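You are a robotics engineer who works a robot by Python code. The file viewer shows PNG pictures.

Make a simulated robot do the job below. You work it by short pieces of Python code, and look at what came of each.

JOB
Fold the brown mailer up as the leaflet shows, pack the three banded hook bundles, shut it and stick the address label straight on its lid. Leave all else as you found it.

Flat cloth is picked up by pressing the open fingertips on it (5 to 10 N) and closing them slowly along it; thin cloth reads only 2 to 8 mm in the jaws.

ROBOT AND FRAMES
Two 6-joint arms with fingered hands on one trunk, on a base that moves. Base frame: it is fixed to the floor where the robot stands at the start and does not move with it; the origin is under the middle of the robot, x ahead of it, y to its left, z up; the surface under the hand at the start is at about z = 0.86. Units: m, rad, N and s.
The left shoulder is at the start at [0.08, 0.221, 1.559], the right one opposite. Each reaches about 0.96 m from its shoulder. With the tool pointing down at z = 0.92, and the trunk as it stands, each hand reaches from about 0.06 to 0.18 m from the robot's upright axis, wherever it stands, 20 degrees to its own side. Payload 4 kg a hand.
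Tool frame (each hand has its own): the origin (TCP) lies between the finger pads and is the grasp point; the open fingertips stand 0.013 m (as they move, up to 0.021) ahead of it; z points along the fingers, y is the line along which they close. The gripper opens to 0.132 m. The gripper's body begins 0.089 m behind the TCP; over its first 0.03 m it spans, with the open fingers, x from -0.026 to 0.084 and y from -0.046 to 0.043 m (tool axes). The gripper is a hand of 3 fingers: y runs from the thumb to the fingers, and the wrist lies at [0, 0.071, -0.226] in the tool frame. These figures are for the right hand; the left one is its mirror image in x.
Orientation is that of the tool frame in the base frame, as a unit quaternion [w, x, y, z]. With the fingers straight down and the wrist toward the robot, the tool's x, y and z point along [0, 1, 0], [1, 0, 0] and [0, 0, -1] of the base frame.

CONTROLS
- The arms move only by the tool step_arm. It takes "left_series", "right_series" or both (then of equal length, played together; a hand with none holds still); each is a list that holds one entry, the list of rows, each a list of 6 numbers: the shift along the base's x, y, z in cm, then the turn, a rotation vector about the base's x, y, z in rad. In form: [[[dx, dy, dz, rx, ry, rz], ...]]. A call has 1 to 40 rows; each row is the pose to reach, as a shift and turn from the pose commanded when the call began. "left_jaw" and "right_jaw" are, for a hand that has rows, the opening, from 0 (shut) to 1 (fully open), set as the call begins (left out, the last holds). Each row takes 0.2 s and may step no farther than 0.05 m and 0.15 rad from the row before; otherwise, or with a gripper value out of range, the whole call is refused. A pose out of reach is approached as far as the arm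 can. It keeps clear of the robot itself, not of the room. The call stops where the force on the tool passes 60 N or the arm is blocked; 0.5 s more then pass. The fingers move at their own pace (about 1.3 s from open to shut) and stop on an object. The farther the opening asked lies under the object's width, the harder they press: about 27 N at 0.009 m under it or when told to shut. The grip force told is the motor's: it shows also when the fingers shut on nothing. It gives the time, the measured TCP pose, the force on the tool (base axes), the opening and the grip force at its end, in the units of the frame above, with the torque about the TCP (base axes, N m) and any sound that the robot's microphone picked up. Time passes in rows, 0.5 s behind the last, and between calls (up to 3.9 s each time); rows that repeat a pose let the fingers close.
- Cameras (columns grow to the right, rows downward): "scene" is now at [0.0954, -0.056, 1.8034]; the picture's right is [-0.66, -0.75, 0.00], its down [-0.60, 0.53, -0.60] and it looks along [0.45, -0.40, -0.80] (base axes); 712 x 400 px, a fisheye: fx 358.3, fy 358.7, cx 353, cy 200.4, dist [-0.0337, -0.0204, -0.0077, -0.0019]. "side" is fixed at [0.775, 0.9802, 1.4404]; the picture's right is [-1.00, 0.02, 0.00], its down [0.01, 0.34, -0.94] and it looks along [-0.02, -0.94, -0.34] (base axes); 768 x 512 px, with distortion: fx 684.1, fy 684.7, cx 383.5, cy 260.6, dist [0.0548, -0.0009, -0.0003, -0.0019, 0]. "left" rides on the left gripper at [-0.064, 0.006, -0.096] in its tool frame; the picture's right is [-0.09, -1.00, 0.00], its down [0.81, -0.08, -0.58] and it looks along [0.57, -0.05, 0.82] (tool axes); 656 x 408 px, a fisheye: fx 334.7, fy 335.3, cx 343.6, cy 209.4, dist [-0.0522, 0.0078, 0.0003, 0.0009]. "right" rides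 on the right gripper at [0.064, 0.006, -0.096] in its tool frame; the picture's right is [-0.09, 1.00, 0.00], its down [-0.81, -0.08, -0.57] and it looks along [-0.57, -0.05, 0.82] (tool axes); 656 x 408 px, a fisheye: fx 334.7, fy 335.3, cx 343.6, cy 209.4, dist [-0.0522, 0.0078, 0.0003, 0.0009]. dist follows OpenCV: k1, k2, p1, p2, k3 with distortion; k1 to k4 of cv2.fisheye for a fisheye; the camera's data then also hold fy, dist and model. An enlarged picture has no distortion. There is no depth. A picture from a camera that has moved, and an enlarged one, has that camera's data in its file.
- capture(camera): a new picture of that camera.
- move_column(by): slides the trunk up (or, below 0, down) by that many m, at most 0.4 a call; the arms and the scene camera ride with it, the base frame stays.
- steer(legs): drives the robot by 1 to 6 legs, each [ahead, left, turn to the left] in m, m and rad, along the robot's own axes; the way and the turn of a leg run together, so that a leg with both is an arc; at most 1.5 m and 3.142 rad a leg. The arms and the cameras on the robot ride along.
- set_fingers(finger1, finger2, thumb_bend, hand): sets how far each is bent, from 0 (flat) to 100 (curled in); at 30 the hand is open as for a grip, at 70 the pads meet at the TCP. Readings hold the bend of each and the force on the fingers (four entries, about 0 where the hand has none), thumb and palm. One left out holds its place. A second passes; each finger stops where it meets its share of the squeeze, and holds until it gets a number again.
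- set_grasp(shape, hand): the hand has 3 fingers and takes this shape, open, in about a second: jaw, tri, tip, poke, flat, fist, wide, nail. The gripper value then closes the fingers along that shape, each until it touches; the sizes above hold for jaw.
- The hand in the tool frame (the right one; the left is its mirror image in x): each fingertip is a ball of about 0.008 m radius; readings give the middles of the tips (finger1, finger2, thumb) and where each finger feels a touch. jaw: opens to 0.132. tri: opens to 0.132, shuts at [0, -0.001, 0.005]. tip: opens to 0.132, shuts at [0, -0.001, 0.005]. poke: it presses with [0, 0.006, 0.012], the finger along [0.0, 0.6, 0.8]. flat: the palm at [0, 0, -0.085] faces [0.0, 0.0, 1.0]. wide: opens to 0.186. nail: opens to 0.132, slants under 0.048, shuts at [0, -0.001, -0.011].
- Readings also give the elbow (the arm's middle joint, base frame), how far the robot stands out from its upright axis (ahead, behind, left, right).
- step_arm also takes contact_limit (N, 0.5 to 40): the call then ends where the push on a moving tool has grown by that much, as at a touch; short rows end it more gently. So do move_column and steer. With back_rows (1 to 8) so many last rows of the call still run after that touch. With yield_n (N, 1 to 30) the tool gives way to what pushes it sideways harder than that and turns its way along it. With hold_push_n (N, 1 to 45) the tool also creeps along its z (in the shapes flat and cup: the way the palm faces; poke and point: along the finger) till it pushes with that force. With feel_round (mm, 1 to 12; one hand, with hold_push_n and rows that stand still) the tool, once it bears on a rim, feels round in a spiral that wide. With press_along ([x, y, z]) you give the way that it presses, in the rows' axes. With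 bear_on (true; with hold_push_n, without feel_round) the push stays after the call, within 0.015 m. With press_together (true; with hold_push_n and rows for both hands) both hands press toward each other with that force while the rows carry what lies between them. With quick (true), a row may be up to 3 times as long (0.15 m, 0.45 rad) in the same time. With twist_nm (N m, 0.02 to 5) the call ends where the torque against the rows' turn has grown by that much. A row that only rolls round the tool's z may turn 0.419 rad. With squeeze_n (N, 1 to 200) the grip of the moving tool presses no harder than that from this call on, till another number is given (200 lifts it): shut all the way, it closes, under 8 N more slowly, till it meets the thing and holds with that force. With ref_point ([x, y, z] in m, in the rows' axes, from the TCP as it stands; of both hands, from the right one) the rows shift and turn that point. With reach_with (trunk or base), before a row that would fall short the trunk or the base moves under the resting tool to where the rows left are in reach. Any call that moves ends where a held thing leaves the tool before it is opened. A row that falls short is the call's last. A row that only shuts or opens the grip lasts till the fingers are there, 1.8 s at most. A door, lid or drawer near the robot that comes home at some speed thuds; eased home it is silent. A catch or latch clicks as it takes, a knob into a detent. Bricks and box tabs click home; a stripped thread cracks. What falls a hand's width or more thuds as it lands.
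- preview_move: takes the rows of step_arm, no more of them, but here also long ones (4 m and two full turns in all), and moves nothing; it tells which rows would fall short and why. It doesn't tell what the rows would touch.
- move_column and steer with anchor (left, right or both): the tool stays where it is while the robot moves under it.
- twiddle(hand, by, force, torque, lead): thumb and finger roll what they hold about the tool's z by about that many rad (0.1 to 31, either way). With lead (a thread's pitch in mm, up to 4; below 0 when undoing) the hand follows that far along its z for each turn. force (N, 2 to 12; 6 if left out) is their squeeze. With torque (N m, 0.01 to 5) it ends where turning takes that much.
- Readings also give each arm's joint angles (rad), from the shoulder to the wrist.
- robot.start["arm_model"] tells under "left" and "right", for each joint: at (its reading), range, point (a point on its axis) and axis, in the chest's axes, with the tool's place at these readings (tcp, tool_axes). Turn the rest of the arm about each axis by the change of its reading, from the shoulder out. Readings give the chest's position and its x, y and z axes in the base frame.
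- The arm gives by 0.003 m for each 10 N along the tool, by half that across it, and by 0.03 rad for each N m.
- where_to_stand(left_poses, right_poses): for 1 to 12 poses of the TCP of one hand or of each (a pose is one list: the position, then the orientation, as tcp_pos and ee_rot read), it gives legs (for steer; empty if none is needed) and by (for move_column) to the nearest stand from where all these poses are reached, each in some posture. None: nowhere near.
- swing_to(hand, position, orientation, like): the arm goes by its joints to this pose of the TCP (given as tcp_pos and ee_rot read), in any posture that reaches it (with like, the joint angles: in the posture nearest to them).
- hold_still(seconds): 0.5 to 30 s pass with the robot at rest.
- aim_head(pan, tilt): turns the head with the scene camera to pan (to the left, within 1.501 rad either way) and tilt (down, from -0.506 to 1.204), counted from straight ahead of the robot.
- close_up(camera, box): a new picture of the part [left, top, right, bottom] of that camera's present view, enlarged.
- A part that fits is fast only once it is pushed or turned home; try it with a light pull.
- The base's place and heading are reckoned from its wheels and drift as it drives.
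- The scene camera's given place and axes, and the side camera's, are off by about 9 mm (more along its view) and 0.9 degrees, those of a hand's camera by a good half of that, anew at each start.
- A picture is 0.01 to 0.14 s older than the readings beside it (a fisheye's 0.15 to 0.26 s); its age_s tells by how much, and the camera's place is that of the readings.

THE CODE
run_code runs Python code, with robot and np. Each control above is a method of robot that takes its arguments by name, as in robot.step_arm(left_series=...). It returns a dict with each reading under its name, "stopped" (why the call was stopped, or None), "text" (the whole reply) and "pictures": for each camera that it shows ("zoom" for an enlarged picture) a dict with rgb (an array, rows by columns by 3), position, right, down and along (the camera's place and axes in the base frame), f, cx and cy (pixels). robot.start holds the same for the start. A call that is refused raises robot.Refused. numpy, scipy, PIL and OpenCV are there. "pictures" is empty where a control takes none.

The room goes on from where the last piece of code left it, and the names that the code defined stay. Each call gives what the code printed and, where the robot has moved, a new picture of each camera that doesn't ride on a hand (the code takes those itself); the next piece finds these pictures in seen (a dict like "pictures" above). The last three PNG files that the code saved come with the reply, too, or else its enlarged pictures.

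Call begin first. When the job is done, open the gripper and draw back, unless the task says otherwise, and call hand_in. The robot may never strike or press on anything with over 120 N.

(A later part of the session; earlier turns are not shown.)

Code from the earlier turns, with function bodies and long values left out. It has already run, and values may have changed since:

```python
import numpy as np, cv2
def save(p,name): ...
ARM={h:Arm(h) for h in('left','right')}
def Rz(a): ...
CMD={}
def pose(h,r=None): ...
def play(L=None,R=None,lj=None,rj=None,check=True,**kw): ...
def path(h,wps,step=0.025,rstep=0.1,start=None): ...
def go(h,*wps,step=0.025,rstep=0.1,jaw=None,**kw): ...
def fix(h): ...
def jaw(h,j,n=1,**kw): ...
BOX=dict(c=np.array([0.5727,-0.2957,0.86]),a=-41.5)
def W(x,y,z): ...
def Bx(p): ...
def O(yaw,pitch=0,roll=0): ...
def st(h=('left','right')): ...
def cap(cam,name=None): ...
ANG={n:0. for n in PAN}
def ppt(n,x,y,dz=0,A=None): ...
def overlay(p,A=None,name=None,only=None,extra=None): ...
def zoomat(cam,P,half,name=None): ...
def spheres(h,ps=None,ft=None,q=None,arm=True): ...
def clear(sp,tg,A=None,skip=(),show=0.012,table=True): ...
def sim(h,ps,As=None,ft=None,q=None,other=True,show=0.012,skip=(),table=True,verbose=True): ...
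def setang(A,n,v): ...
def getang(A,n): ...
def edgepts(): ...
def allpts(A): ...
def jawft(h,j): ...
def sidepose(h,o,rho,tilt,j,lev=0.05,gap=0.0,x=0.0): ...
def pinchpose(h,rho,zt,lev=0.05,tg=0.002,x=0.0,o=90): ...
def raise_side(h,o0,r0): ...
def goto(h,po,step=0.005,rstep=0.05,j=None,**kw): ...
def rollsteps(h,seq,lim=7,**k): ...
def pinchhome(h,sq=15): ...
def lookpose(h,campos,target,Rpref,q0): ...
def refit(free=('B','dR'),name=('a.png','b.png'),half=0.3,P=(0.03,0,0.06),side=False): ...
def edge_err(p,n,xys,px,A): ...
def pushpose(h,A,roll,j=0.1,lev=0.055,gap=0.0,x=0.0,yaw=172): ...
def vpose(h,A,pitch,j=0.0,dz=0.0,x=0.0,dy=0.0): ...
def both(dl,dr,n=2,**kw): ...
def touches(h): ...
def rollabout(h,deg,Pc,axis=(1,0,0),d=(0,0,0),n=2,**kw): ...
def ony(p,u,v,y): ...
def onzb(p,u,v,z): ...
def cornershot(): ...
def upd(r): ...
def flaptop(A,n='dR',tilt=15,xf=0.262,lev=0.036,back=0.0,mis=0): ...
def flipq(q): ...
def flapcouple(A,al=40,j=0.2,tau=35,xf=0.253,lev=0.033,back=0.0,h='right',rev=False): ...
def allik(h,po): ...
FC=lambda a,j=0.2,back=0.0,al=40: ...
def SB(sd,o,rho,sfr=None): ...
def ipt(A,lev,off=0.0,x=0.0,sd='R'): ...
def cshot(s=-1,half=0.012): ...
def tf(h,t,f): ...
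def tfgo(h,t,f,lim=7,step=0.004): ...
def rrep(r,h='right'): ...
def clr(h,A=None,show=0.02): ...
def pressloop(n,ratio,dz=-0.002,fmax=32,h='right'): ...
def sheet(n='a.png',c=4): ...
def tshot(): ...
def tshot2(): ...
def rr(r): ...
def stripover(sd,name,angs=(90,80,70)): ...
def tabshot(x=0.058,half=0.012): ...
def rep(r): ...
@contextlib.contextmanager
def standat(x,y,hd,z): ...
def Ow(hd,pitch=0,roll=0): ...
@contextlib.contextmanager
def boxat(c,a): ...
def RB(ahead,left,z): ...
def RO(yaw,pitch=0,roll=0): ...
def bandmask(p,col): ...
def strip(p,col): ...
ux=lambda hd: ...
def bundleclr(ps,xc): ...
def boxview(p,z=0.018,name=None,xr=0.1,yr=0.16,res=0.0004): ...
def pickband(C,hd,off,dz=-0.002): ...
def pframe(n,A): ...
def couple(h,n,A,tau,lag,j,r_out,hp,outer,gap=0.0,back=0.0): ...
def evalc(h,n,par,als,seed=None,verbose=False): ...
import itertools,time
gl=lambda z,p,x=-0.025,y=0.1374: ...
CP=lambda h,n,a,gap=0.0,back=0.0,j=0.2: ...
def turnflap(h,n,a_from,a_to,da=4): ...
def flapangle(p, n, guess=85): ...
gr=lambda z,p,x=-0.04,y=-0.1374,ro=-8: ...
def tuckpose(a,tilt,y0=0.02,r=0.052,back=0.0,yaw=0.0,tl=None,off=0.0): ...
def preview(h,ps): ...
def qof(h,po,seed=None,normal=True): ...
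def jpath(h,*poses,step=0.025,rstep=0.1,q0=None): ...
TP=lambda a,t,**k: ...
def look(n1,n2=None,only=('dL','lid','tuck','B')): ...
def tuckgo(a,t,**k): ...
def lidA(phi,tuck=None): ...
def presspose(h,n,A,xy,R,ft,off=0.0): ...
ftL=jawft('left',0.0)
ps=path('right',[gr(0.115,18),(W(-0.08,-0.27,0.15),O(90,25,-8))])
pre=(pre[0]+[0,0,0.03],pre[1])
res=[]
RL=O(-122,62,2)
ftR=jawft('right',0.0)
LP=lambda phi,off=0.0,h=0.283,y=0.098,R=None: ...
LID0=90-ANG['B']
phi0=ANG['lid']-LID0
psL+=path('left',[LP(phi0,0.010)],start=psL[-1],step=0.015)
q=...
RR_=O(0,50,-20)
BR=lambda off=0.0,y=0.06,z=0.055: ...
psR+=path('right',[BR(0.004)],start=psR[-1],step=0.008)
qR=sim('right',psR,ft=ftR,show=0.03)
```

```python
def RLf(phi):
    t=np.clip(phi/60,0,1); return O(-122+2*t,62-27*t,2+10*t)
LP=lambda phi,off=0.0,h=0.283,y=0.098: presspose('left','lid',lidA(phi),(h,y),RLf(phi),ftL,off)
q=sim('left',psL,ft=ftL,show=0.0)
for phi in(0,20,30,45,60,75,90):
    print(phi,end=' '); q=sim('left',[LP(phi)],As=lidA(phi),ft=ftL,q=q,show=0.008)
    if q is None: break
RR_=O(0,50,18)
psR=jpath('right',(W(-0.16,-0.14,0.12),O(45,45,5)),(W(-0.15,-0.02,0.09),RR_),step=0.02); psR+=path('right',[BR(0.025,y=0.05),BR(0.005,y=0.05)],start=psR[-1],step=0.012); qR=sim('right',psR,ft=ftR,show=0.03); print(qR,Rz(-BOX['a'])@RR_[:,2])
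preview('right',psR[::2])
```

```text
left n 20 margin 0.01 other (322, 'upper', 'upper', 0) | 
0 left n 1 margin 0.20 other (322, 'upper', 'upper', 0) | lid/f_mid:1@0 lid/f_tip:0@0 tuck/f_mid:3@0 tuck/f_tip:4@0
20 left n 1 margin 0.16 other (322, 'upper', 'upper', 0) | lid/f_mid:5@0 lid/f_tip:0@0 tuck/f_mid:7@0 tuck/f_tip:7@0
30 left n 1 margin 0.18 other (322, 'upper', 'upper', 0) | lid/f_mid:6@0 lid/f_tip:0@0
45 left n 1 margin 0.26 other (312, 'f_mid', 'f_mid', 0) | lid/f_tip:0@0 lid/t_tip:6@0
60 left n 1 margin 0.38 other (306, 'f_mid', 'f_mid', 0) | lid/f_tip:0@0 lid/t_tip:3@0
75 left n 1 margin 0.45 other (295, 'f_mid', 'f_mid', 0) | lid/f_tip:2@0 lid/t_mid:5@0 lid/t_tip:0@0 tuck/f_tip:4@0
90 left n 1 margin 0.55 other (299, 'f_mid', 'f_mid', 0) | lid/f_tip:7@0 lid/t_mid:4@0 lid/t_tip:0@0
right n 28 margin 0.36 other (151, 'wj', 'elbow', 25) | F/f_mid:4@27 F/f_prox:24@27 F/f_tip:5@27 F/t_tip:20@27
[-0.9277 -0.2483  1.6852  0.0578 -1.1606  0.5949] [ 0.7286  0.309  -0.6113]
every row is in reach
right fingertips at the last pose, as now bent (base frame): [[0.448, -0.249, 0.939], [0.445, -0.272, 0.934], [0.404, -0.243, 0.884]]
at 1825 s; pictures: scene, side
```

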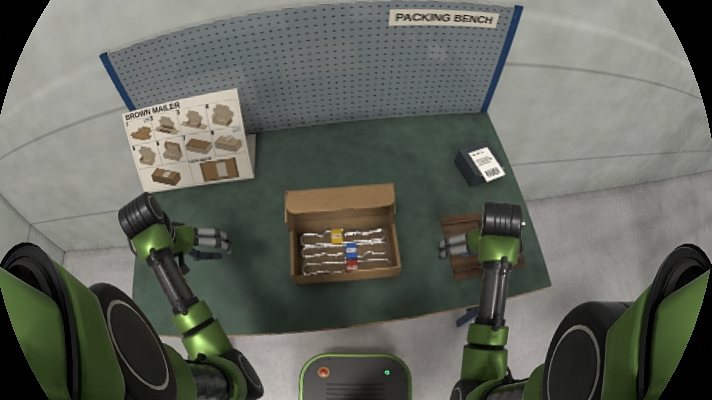

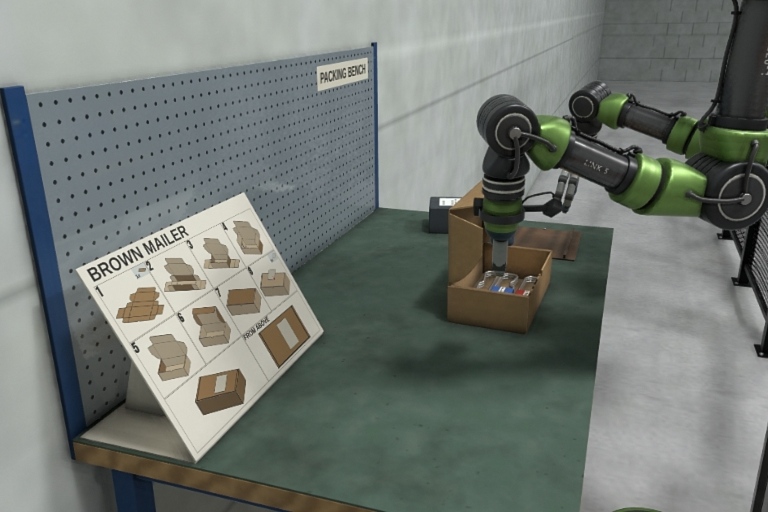

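```python
play(L=psL,lj=0.0,squeeze_n=200); fix('left')
play(R=psR,rj=0.0); fix('right'); go('right',BR(0.0015,y=0.05),step=0.002); st()
def lidgo(p0,p1,dphi=2.0,**k):
    n=int(abs(p1-p0)/dphi)+1; ps=path('left',[LP(p) for p in np.linspace(p0,p1,n+1)[1:]],step=0.006); r=play(L=ps,**k)
    if r['stopped'] and 'held thing left' in r['stopped']: goto('left',LP(p1))
    ANG['lid']=p1+LID0; st(); return r
go('left',LP(phi0),step=0.003); st('left')
lidgo(phi0,10); lidgo(10,20)
def look2(n1='a.png',n2='b.png',n3='c.png'):
    p=zoomat('side',(0.0,0.05,0.11),0.2); overlay(p,name=n1,only=('dL','lid','tuck','B','F'))
    if n2: save(zoomat('scene',(0.02,0.13,0.09),0.1),n2)
    if n3: save(zoomat('scene',(0.02,-0.13,0.09),0.1),n3)
look2()
```

```text
left B [0.1186 0.1005 0.2013] cmd-meas [-0.0009 -0.0015  0.0015] F_B [-1.4 -0.6 -1. ] op 0.0 g 26.8 ff [0.1, 0.0, 0.0, 0.0, 0.0, 0.0]
right B [-0.0988  0.0594  0.0567] cmd-meas [-0.0008  0.0005 -0.001 ] F_B [-0.1  0.2  0.1] op 0.0001 g 27.0 ff [0.1, 0.0, 0.0, 0.0, 0.1, 0.0]
left B [0.1086 0.1    0.2022] cmd-meas [-0.0008 -0.0011  0.0009] F_B [ 0.2 -0.1 -0.1] op 0.0 g 27.4 ff [0.1, 0.0, 0.0, 0.1, 0.0, 0.0]
left B [0.0816 0.099  0.2016] cmd-meas [-0.0004  0.0007  0.0023] F_B [ 1.5  0.2 -0.7] op 0.0 g 26.9 ff [0.0, 0.0, 0.0, 0.0, 0.0, 0.0]
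right B [-0.0996  0.06    0.0578] cmd-meas [-0.     -0.0001 -0.0021] F_B [ 0.6 -0.1  0.2] op 0.0001 g 26.9 ff [0.0, 0.0, 0.0, 0.0, 0.1, 0.0]
left B [0.0595 0.1007 0.2008] cmd-meas [-0.0007 -0.0004 -0.0003] F_B [0.6 0.5 1.4] op 0.0 g 27.1 ff [0.0, 0.1, 0.0, 0.0, 0.0, 0.0]
right B [-0.0995  0.06    0.0577] cmd-meas [-0.0001 -0.0001 -0.002 ] F_B [-0.1 -0.2 -0.1] op 0.0001 g 27.3 ff [0.1, 0.0, 0.0, 0.0, 0.0, 0.0]
at 1843 s; pictures: scene, side, a.png, b.png, c.png
```

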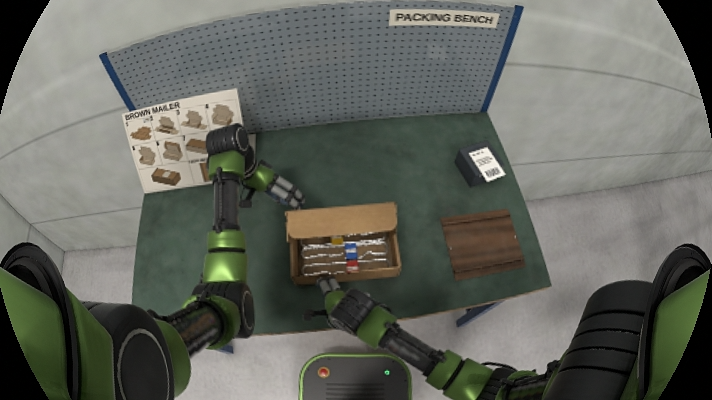

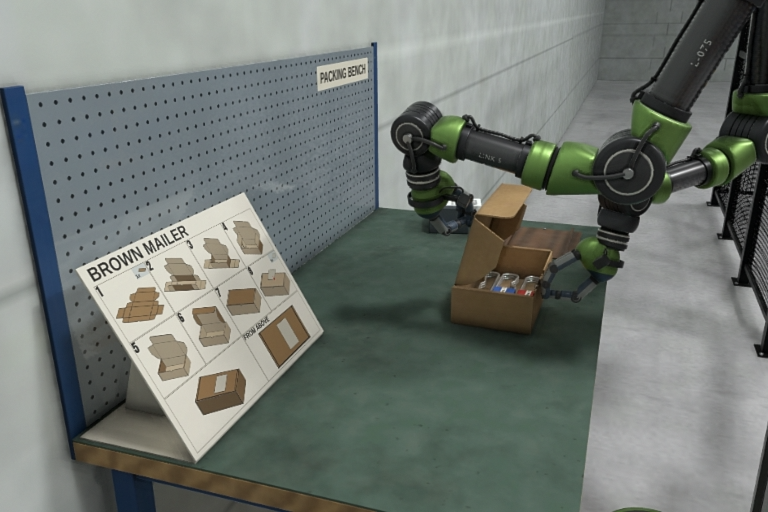

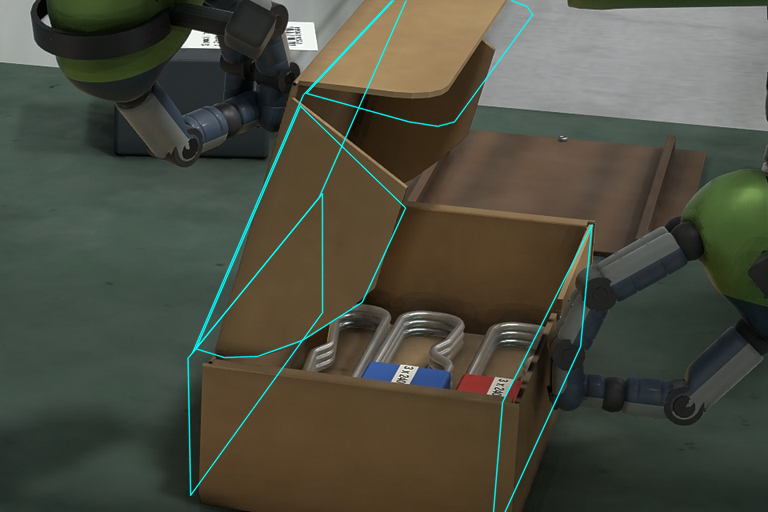

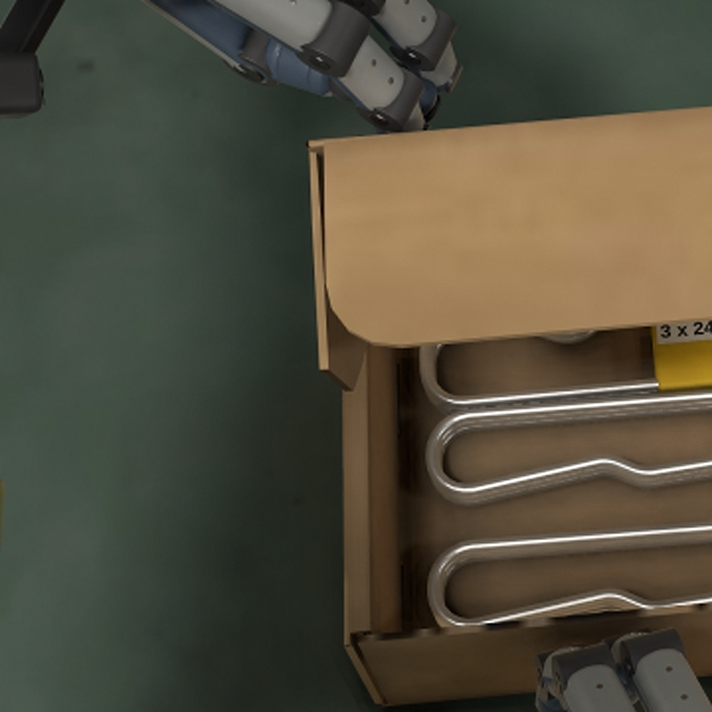

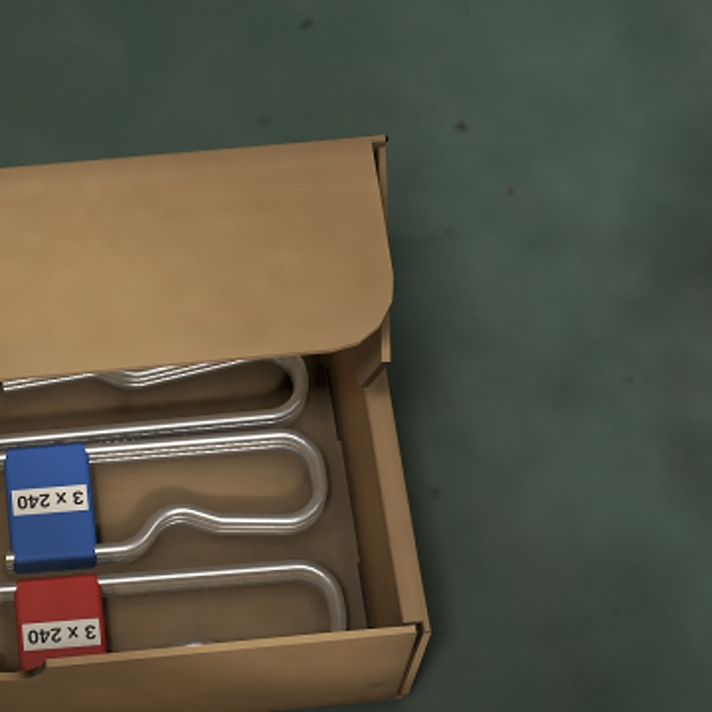

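```python
ANG['lid']=15; ANG['B']=89.5
refit(free=('B','lid'),P=(0.03,0,0.12),name=('a.png','b.png'))
save(zoomat('side',(0.04,0.135,0.085),0.06),'c.png'); print(touches('left'),touches('right'))
```

```text
fit {'B': 91.2, 'lid': 12.4} shift mm [-3.7  0.3] turn 1.53 side [-0. -0. -0.] [(127, 0.76), (114, 0.25)]
{'c': array([ 0.5017, -0.3498,  0.8598]), 'a': np.float64(-21.317555336276442)}
None None
at 1843 s; pictures: a.png, b.png, c.png
```

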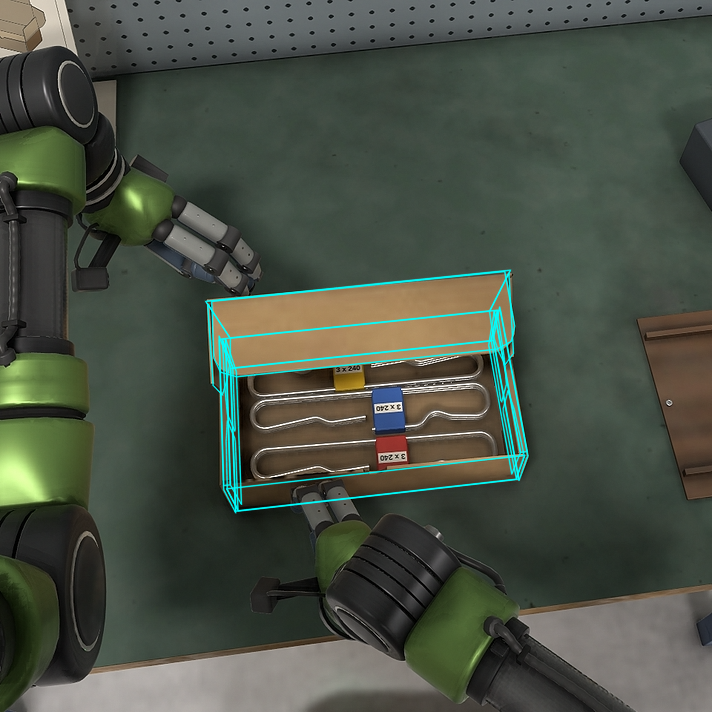

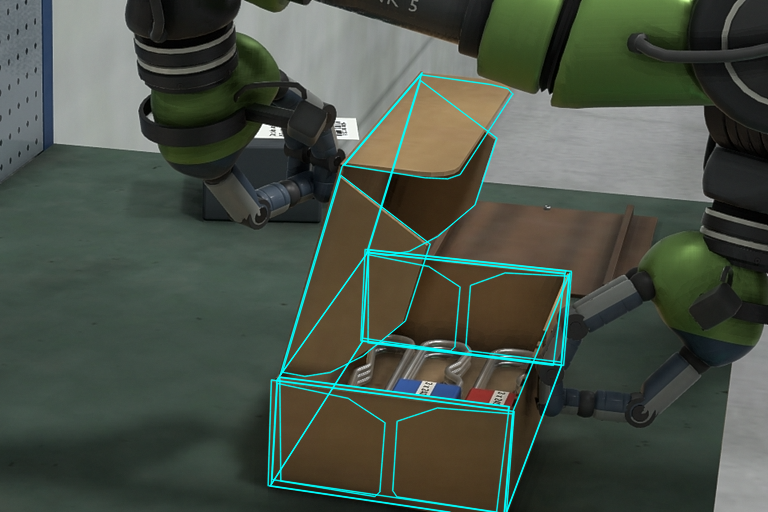

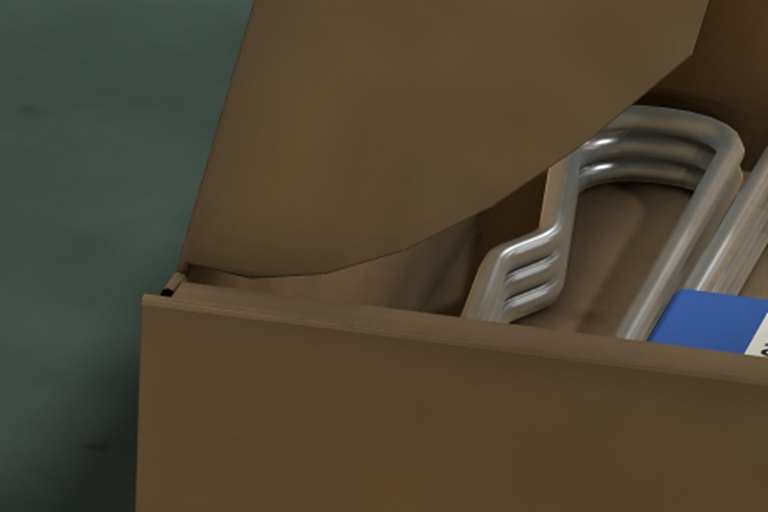

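```python
LID0=90-ANG['B']; print(clear(*spheres('right')),clear(*spheres('left')))
ph=ANG['lid']-LID0; print(ph, Bx(LP(ph)[0])-Bx(pose('left')[0]))
lidgo(ph+3,26); lidgo(26,34)
refit(free=('B','lid'),P=(0.03,0,0.12),name=(None,'a.png')); print(clear(*spheres('right')),clear(*spheres('left')))
save(zoomat('side',(0.03,0.135,0.085),0.07),'b.png'); save(zoomat('scene',(0.02,-0.13,0.09),0.08),'c.png')
```

```text
{('F', 'f_mid'): 0, ('F', 'f_tip'): 1, ('F', 't_tip'): 7} {('lid', 'f_mid'): 2, ('lid', 'f_tip'): -1, ('lid', 't_tip'): 11, ('tuck', 'f_mid'): 6, ('tuck', 'f_tip'): 7}
13.632546298929332 [0.0021 0.0012 0.0024]
left B [0.0429 0.101  0.1963] cmd-meas [-0.0022 -0.0004  0.0004] F_B [3.  0.4 1. ] op 0.0 g 26.9 ff [0.0, 0.1, 0.1, 0.1, 0.1, 0.0]
right B [-0.0944  0.0621  0.0578] cmd-meas [ 0.      0.     -0.0021] F_B [-1.6 -0.1  0.3] op 0.0001 g 27.8 ff [0.0, 1.5, 0.1, 0.0, 0.0, 0.0]
left B [0.024  0.1012 0.1892] cmd-meas [ 0.0001 -0.0002  0.0003] F_B [ 3.3 -1.   1. ] op 0.0 g 27.2 ff [0.1, 0.0, 0.0, 0.0, 0.0, 0.0]
right B [-0.0944  0.0621  0.0578] cmd-meas [ 0.      0.     -0.0021] F_B [-1.5 -0.3  0.3] op 0.0001 g 27.1 ff [0.0, 1.2, 0.1, 0.0, 0.0, 0.0]
fit {'B': 91.2, 'lid': 32.0} shift mm [-1.   0.5] turn 0.15 side [-0.  0. -0.] [(190, 0.27), (201, 0.26)]
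{'c': array([ 0.501 , -0.349 ,  0.8598]), 'a': np.float64(-21.16806146530643)}
{('F', 'f_mid'): 0, ('F', 'f_tip'): 1, ('F', 't_tip'): 6} {('lid', 'f_mid'): 6, ('lid', 'f_tip'): -1, ('lid', 't_tip'): 10, ('tuck', 'f_mid'): 10, ('tuck', 'f_tip'): 11}
at 1846 s; pictures: scene, side, a.png, b.png, c.png
```

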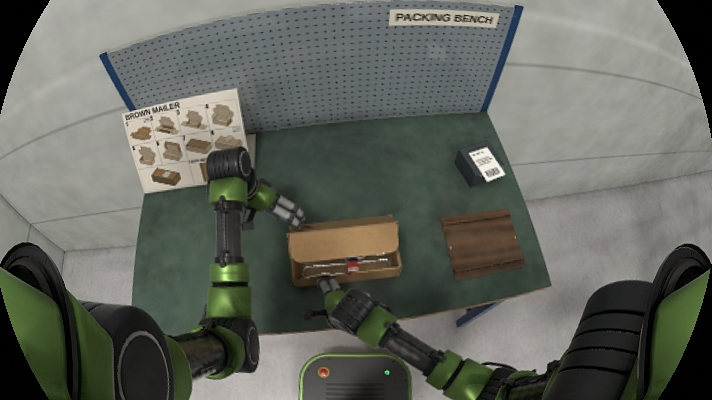

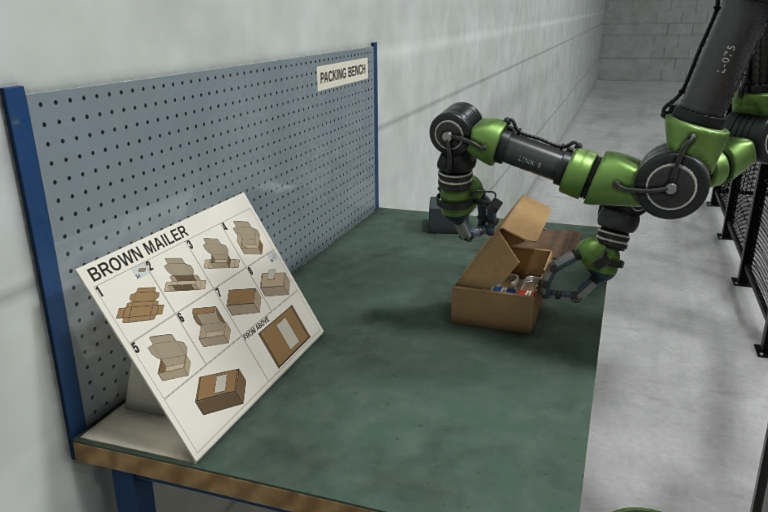

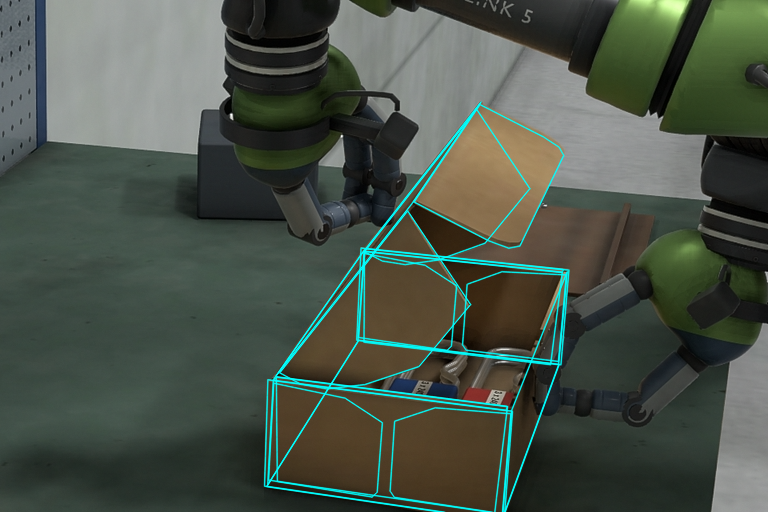

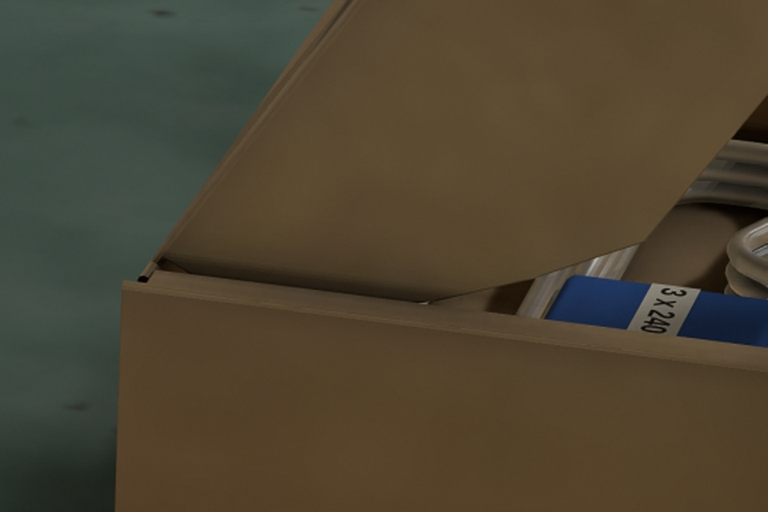

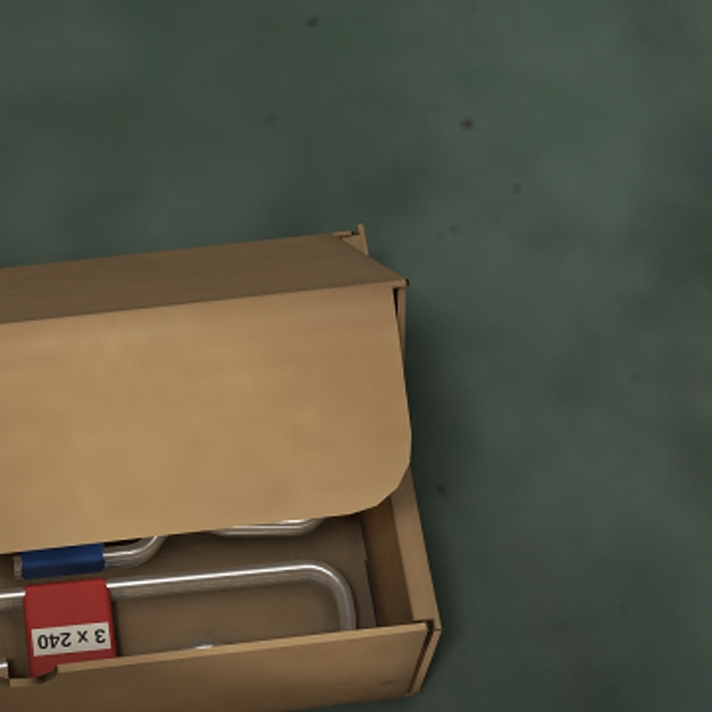

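```python
print(clear(*spheres('right'),A=lidA(46),show=0.04))
lidgo(34,40); lidgo(40,46)
refit(free=('B','lid','tuck'),P=(0.03,0,0.12),name=(None,'a.png')); print(clear(*spheres('right')),clear(*spheres('left')))
save(zoomat('side',(0.01,0.135,0.085),0.08),'b.png'); cap('right','c.png');
```

```text
{('F', 'f_mid'): 0, ('F', 't_tip'): 6, ('F', 't_mid'): 21, ('F', 'f_prox'): 19, ('F', 'f_tip'): 1, ('tuck', 'f_mid'): 29, ('tuck', 'f_prox'): 26}
left B [0.015  0.102  0.1828] cmd-meas [-0.0023 -0.0007 -0.0001] F_B [ 2.4 -0.   1.1] op 0.0 g 27.6 ff [0.1, 0.0, 0.0, 0.1, 0.0, 0.1]
right B [-0.0931  0.0619  0.0577] cmd-meas [-0.0001  0.     -0.002 ] F_B [-0.7  0.2  0.6] op 0.0001 g 26.8 ff [0.0, 1.8, 0.0, 0.0, 0.1, 0.0]
left B [0.0055 0.1007 0.1746] cmd-meas [-0.0036  0.0008  0.0001] F_B [ 3.  -0.5  2.2] op 0.0 g 27.5 ff [0.1, 0.0, 0.0, 0.1, 0.0, 0.1]
right B [-0.0932  0.0618  0.0578] cmd-meas [ 0.      0.0001 -0.0021] F_B [-1.   0.4 -0.8] op 0.0001 g 26.9 ff [0.0, 1.7, 0.0, 0.0, 0.0, 0.1]
fit {'B': 91.2, 'lid': 44.5, 'tuck': 79.2} shift mm [ 0.1 -0.4] turn 0.02 side [ 0. -0.  0.] [(191, 0.28), (137, 0.25)]
{'c': array([ 0.5009, -0.3495,  0.8598]), 'a': np.float64(-21.145309022051684)}
{('F', 'f_mid'): 0, ('F', 'f_tip'): 1, ('F', 't_tip'): 6} {('lid', 'f_mid'): 10, ('lid', 'f_tip'): 1, ('lid', 't_tip'): 12}
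at 1848 s; pictures: scene, side, a.png, b.png, c.png
```

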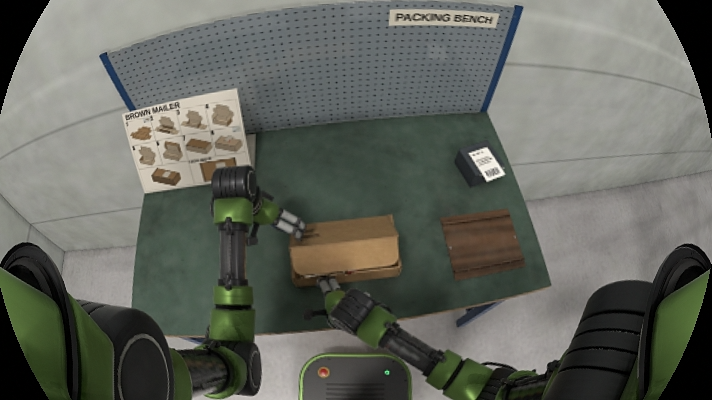

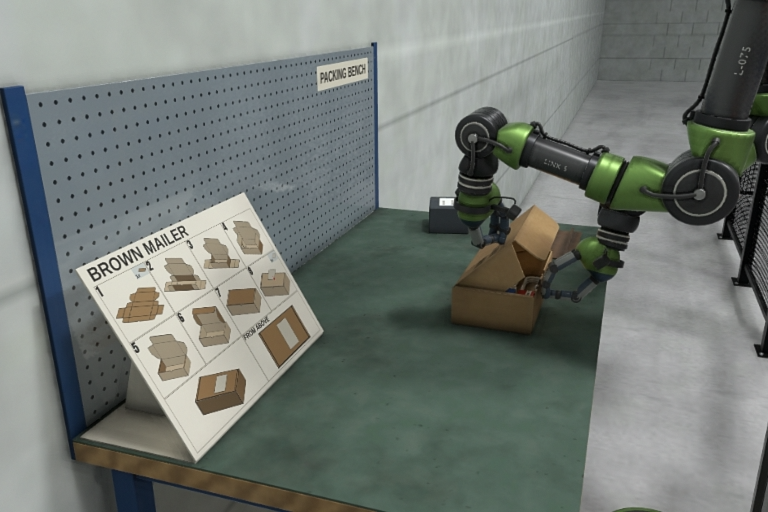

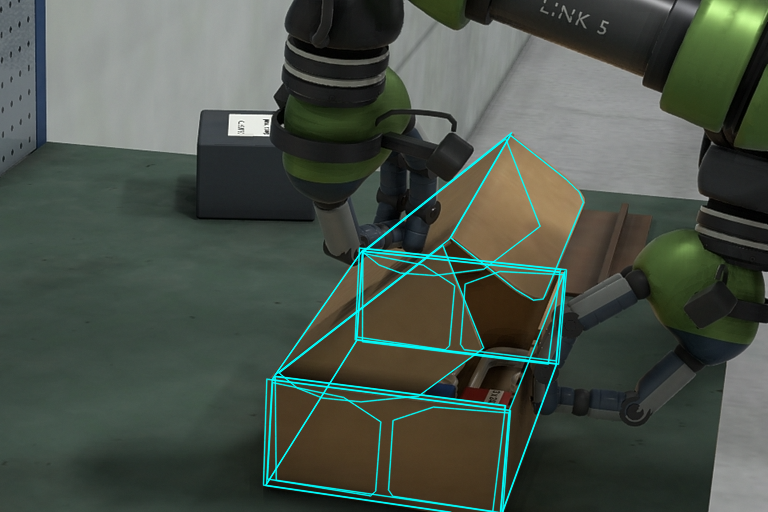

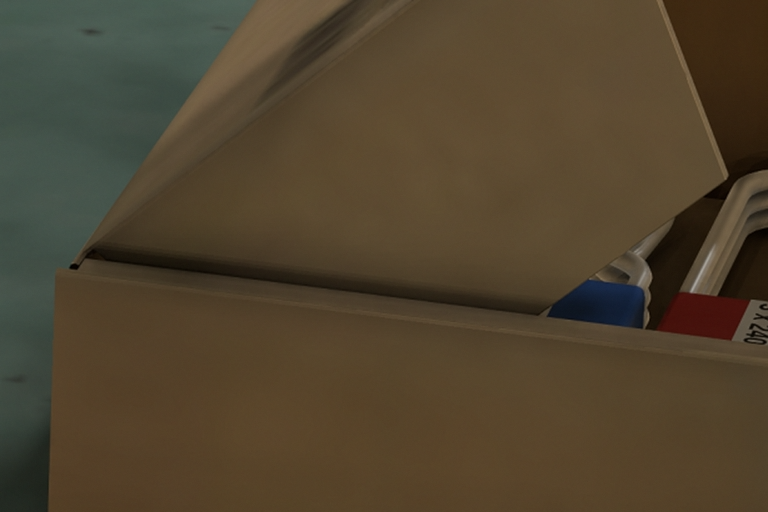

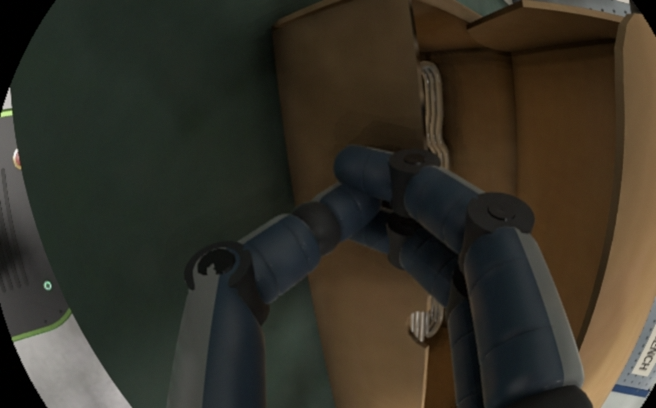

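```python
LID0=90-ANG['B']
RT=O(0,50,12)
TK=lambda phi,a,off=0.0,r=0.048,y=-0.01: presspose('right','tuck',lidA(phi,a),(0.3005+r,y),RT,ftR,off)
for phi,a in((54,79),(54,109),(60,109),(64,109),(68,109),(70,106)):
    A=lidA(phi,a); print(phi,a,'tip',np.round(ppt('tuck',0.3705,0,-0.0015,A),4),end=' ')
    sim('right',[TK(phi,a)],As=A,ft=ftR,show=0.012,other=spheres('left',LP(phi),ftL))
p0,R0=CMD['right']
psR=path('right',[(p0+Rz(BOX['a'])@[-0.045,-0.01,0.005],R0),TK(54,79,0.03)],step=0.012); sim('right',psR,As=lidA(46,79),ft=ftR,show=0.03)
```

```text
54 79 tip [-0.0978  0.      0.1174] right n 1 margin 0.54 other (89, 'f_mid', 'f_mid', 0) | tuck/f_mid:12@0 tuck/f_tip:0@0 tuck/t_tip:1@0
54 109 tip [-0.0675  0.      0.0976] right n 1 margin 0.61 other (84, 'f_mid', 'f_tip', 0) | tuck/f_mid:4@0 tuck/f_tip:0@0 tuck/t_tip:10@0
60 109 tip [-0.0689  0.      0.0826] right n 1 margin 0.66 other (83, 'f_mid', 'f_tip', 0) | F/t_tip:12@0 tuck/f_mid:3@0 tuck/f_tip:0@0 tuck/t_tip:11@0
64 109 tip [-0.069   0.      0.0725] right n 1 margin 0.69 other (82, 'f_mid', 'f_tip', 0) | F/f_tip:11@0 F/t_tip:4@0 tuck/f_mid:1@0 tuck/f_tip:0@0
68 109 tip [-0.0683  0.      0.0625] right n 1 margin 0.72 other (82, 'f_mid', 'f_tip', 0) | F/f_tip:0@0 F/t_tip:2@0 tuck/f_mid:0@0 tuck/f_tip:0@0
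70 106 tip [-0.0714  0.      0.0577] right n 1 margin 0.74 other (72, 'f_mid', 'f_tip', 0) | F/f_mid:12@0 F/f_tip:-4@0 F/t_tip:5@0 tuck/f_mid:0@0 tuck/f_tip:0@0
right n 14 margin 0.45 other (114, 'f_prox', 'f_tip', 0) | F/f_mid:6@0 F/f_prox:27@0 F/f_tip:7@0 F/t_tip:21@0 tuck/f_mid:15@10 tuck/f_tip:13@11 tuck/t_tip:24@13
at 1848 s; pictures: none, as the robot has not moved
```

```python
TK=lambda phi,a,off=0.0,r=0.044,y=-0.01: presspose('right','tuck',lidA(phi,a),(0.3005+r,y),RT,ftR,off)
p0,R0=CMD['right']
goto('right',(p0+Rz(BOX['a'])@[-0.055,-0.01,0.005],R0),step=0.012); goto('right',TK(54,79,0.035),step=0.012)
lidgo(46,54); fix('right')
refit(free=('B','lid','tuck'),P=(0.0,0,0.10),name=(None,'a.png')); LID0=90-ANG['B']; ph=ANG['lid']-LID0; print(ph)
go('right',TK(ph,ANG['tuck'],0.003),step=0.006); fix('right')
go('right',*[TK(ph,a) for a in(85,90,95)],step=0.003); ANG['tuck']=95; st()
p=zoomat('side',(-0.02,0.05,0.10),0.16); overlay(p,name='b.png',only=('dL','lid','tuck','B','F')); pr=cap('right'); overlay(pr,name='c.png',only=('tuck','F'));
```

```text
left B [-0.0104  0.1013  0.1626] cmd-meas [-0.0007  0.0006 -0.0003] F_B [ 1.7 -0.5  2.8] op 0.0 g 26.9 ff [0.0, 0.1, 0.1, 0.0, 0.0, 0.0]
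right B [-0.1203  0.0004  0.1661] cmd-meas [ 0.0014  0.0003 -0.0009] F_B [-0.1 -0.  -0.3] op 0.0001 g 27.1 ff [0.0, 0.0, 0.0, 0.0, 0.0, 0.0]
fit {'B': 91.0, 'lid': 54.0, 'tuck': 77.9} shift mm [-0.1  0.3] turn 0.01 side [-0. -0. -0.] [(172, 0.28), (192, 0.28)]
{'c': array([ 0.501 , -0.3492,  0.8598]), 'a': np.float64(-21.138576403619005)}
54.976821704362976
left B [-0.0106  0.1011  0.1623] cmd-meas [-0.0003  0.0005 -0.    ] F_B [ 0.1  0.6 -0.4] op 0.0 g 27.1 ff [0.0, 0.0, 0.1, 0.1, 0.0, 0.0]
right B [-0.0885 -0.001   0.1286] cmd-meas [ 0.0007  0.0017 -0.0013] F_B [-1.2  1.1  1. ] op 0.0001 g 27.8 ff [0.1, 0.0, 0.1, 0.0, 0.0, 0.1]
at 1858 s; pictures: scene, side, a.png, b.png, c.png
```

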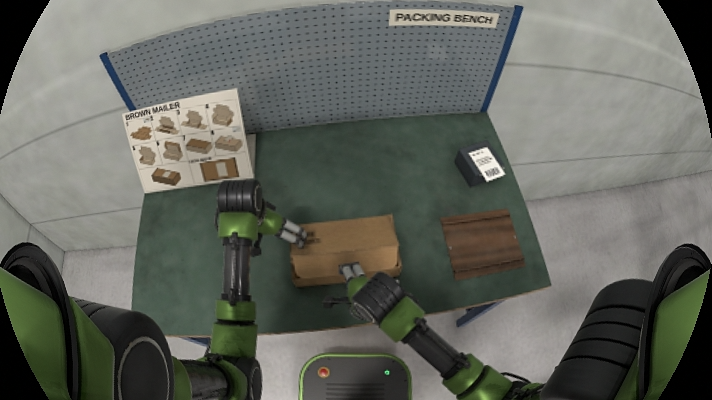

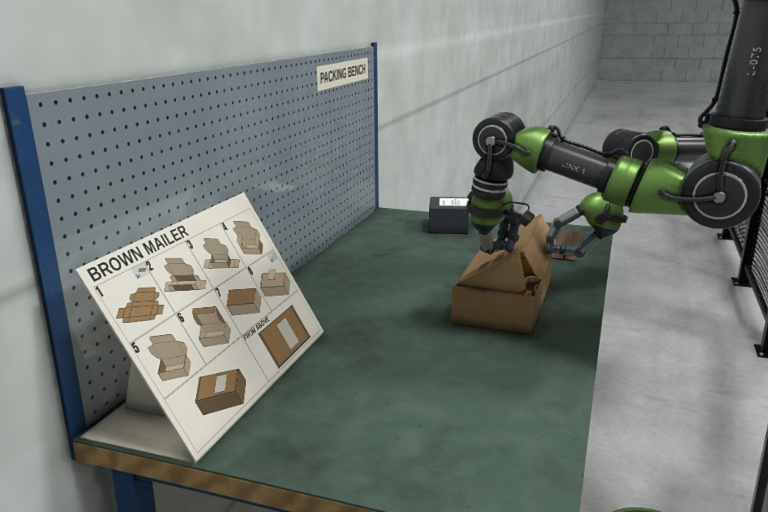

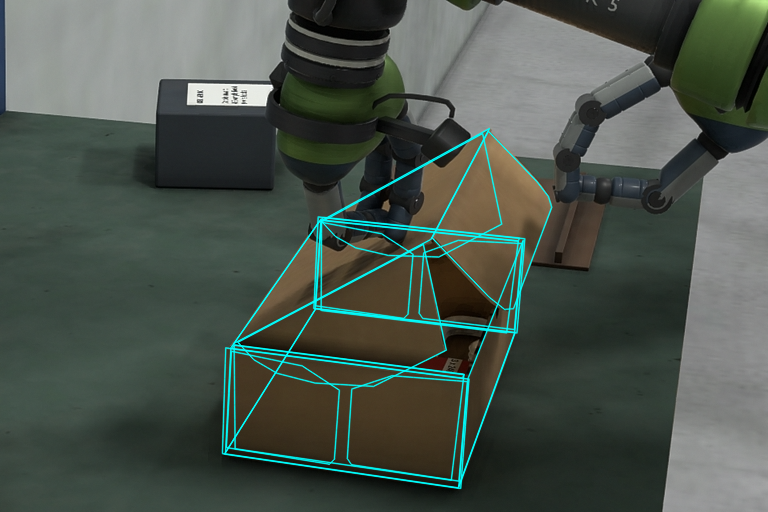

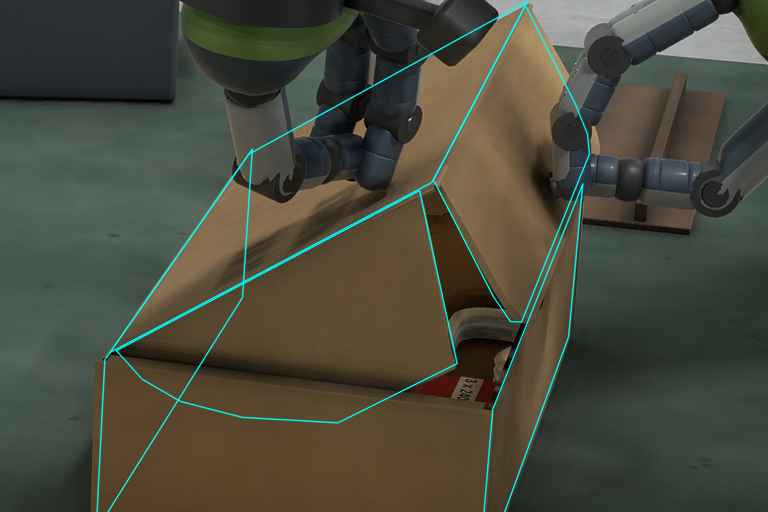

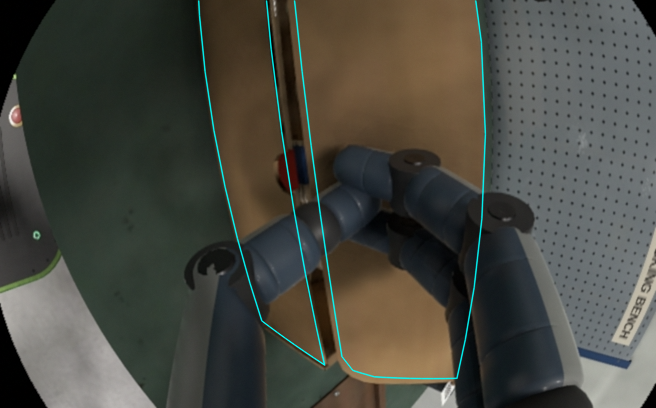

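```python
go('right',*[TK(ph,a) for a in(100,105,110)],step=0.003); ANG['tuck']=108; st()
p=zoomat('side',(-0.04,0.1,0.10),0.10); overlay(p,name='b.png',only=('dL','lid','tuck','B','F')); save(p,'a.png'); pr=cap('right'); overlay(pr,name='c.png',only=('tuck','F'));
```

```text
left B [-0.0107  0.1013  0.1623] cmd-meas [-0.0003  0.0003 -0.    ] F_B [-0.2  0.6  0.4] op 0.0 g 27.3 ff [0.0, 0.0, 0.0, 0.1, 0.0, 0.0]
right B [-0.0798 -0.0005  0.1245] cmd-meas [ 0.0016  0.0012 -0.0039] F_B [-1.5 -0.6  2.2] op 0.0001 g 26.8 ff [0.0, 0.0, 0.0, 0.0, 0.0, 0.1]
at 1860 s; pictures: scene, side, b.png, a.png, c.png
```

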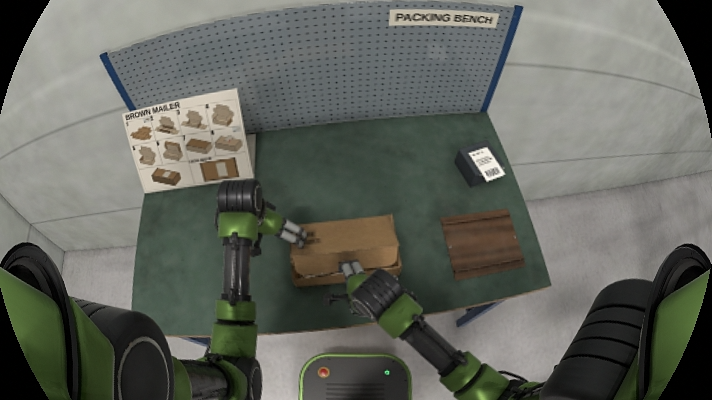

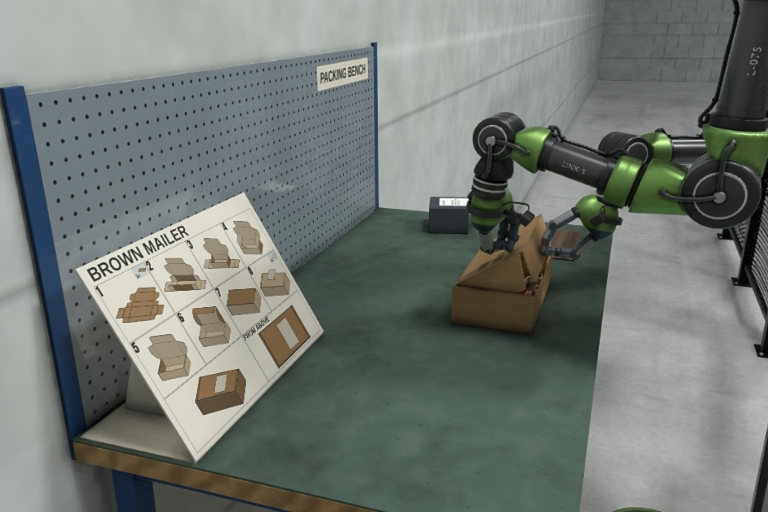

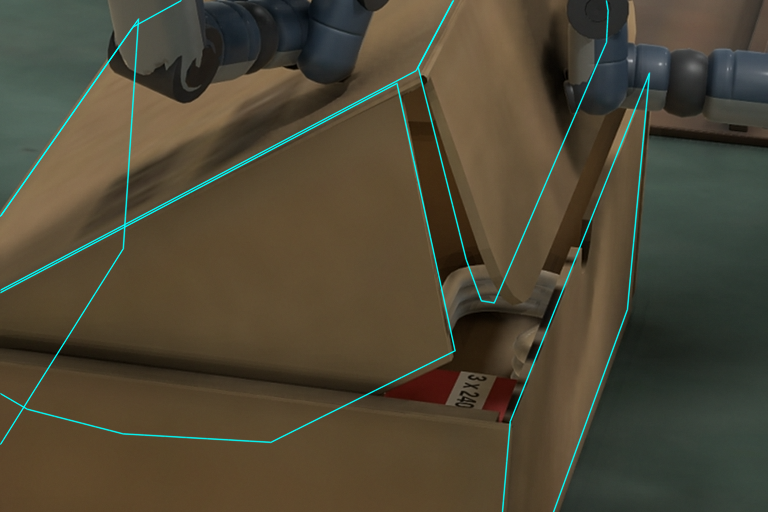

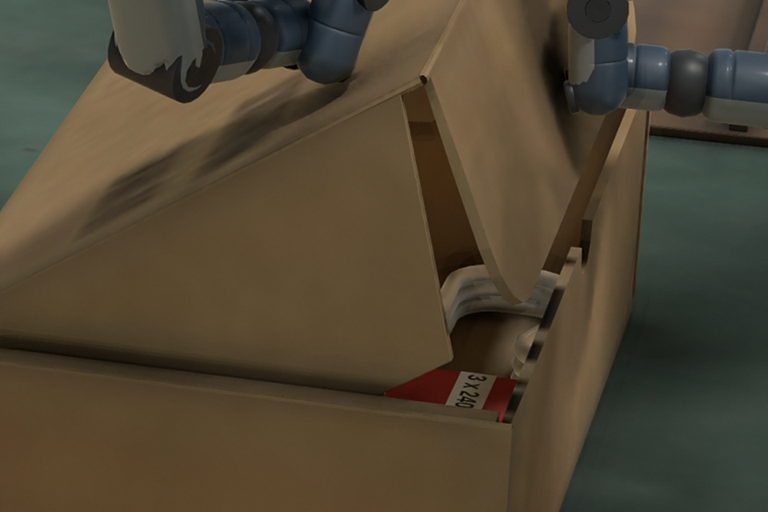

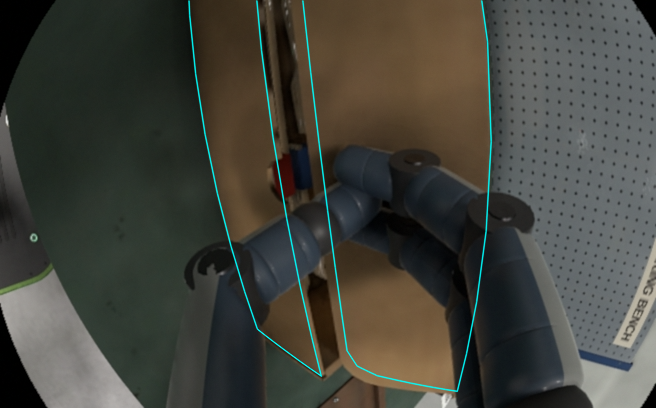

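```python
go('right',TK(ph,113),TK(ph,116),step=0.003); st('right')
def bothlid(p0,p1,a):
    P=np.linspace(p0,p1,int(abs(p1-p0)/1.0)+2)[1:]
    r=play(L=[LP(p) for p in P],R=[TK(p,a) for p in P]); ANG['lid']=p1+LID0; st(); return r
bothlid(ph,60,116); ANG['tuck']=109
p=zoomat('side',(-0.05,0.1,0.09),0.08); overlay(p,name='b.png',only=('dL','lid','tuck','B','F')); save(zoomat('scene',(-0.07,0,0.08),0.17),'a.png'); pr=cap('right'); overlay(pr,name='c.png',only=('tuck','F'));
```

```text
right B [-0.0749  0.0004  0.1212] cmd-meas [ 0.001   0.0003 -0.0025] F_B [-3.7  1.3  1.8] op 0.0001 g 27.3 ff [0.0, 0.0, 0.1, 0.1, 0.1, 0.0]
left B [-0.0196  0.1019  0.1506] cmd-meas [0.0003 0.0001 0.0013] F_B [0.3 0.6 0.4] op 0.0 g 27.3 ff [0.1, 0.0, 0.1, 0.0, 0.0, 0.0]
right B [-0.0779 -0.0004  0.1071] cmd-meas [ 0.0007  0.0011 -0.0007] F_B [-1.9 -0.7  1. ] op 0.0001 g 27.4 ff [0.0, 0.0, 0.0, 0.0, 0.0, 0.0]
at 1862 s; pictures: scene, side, b.png, a.png, c.png
```

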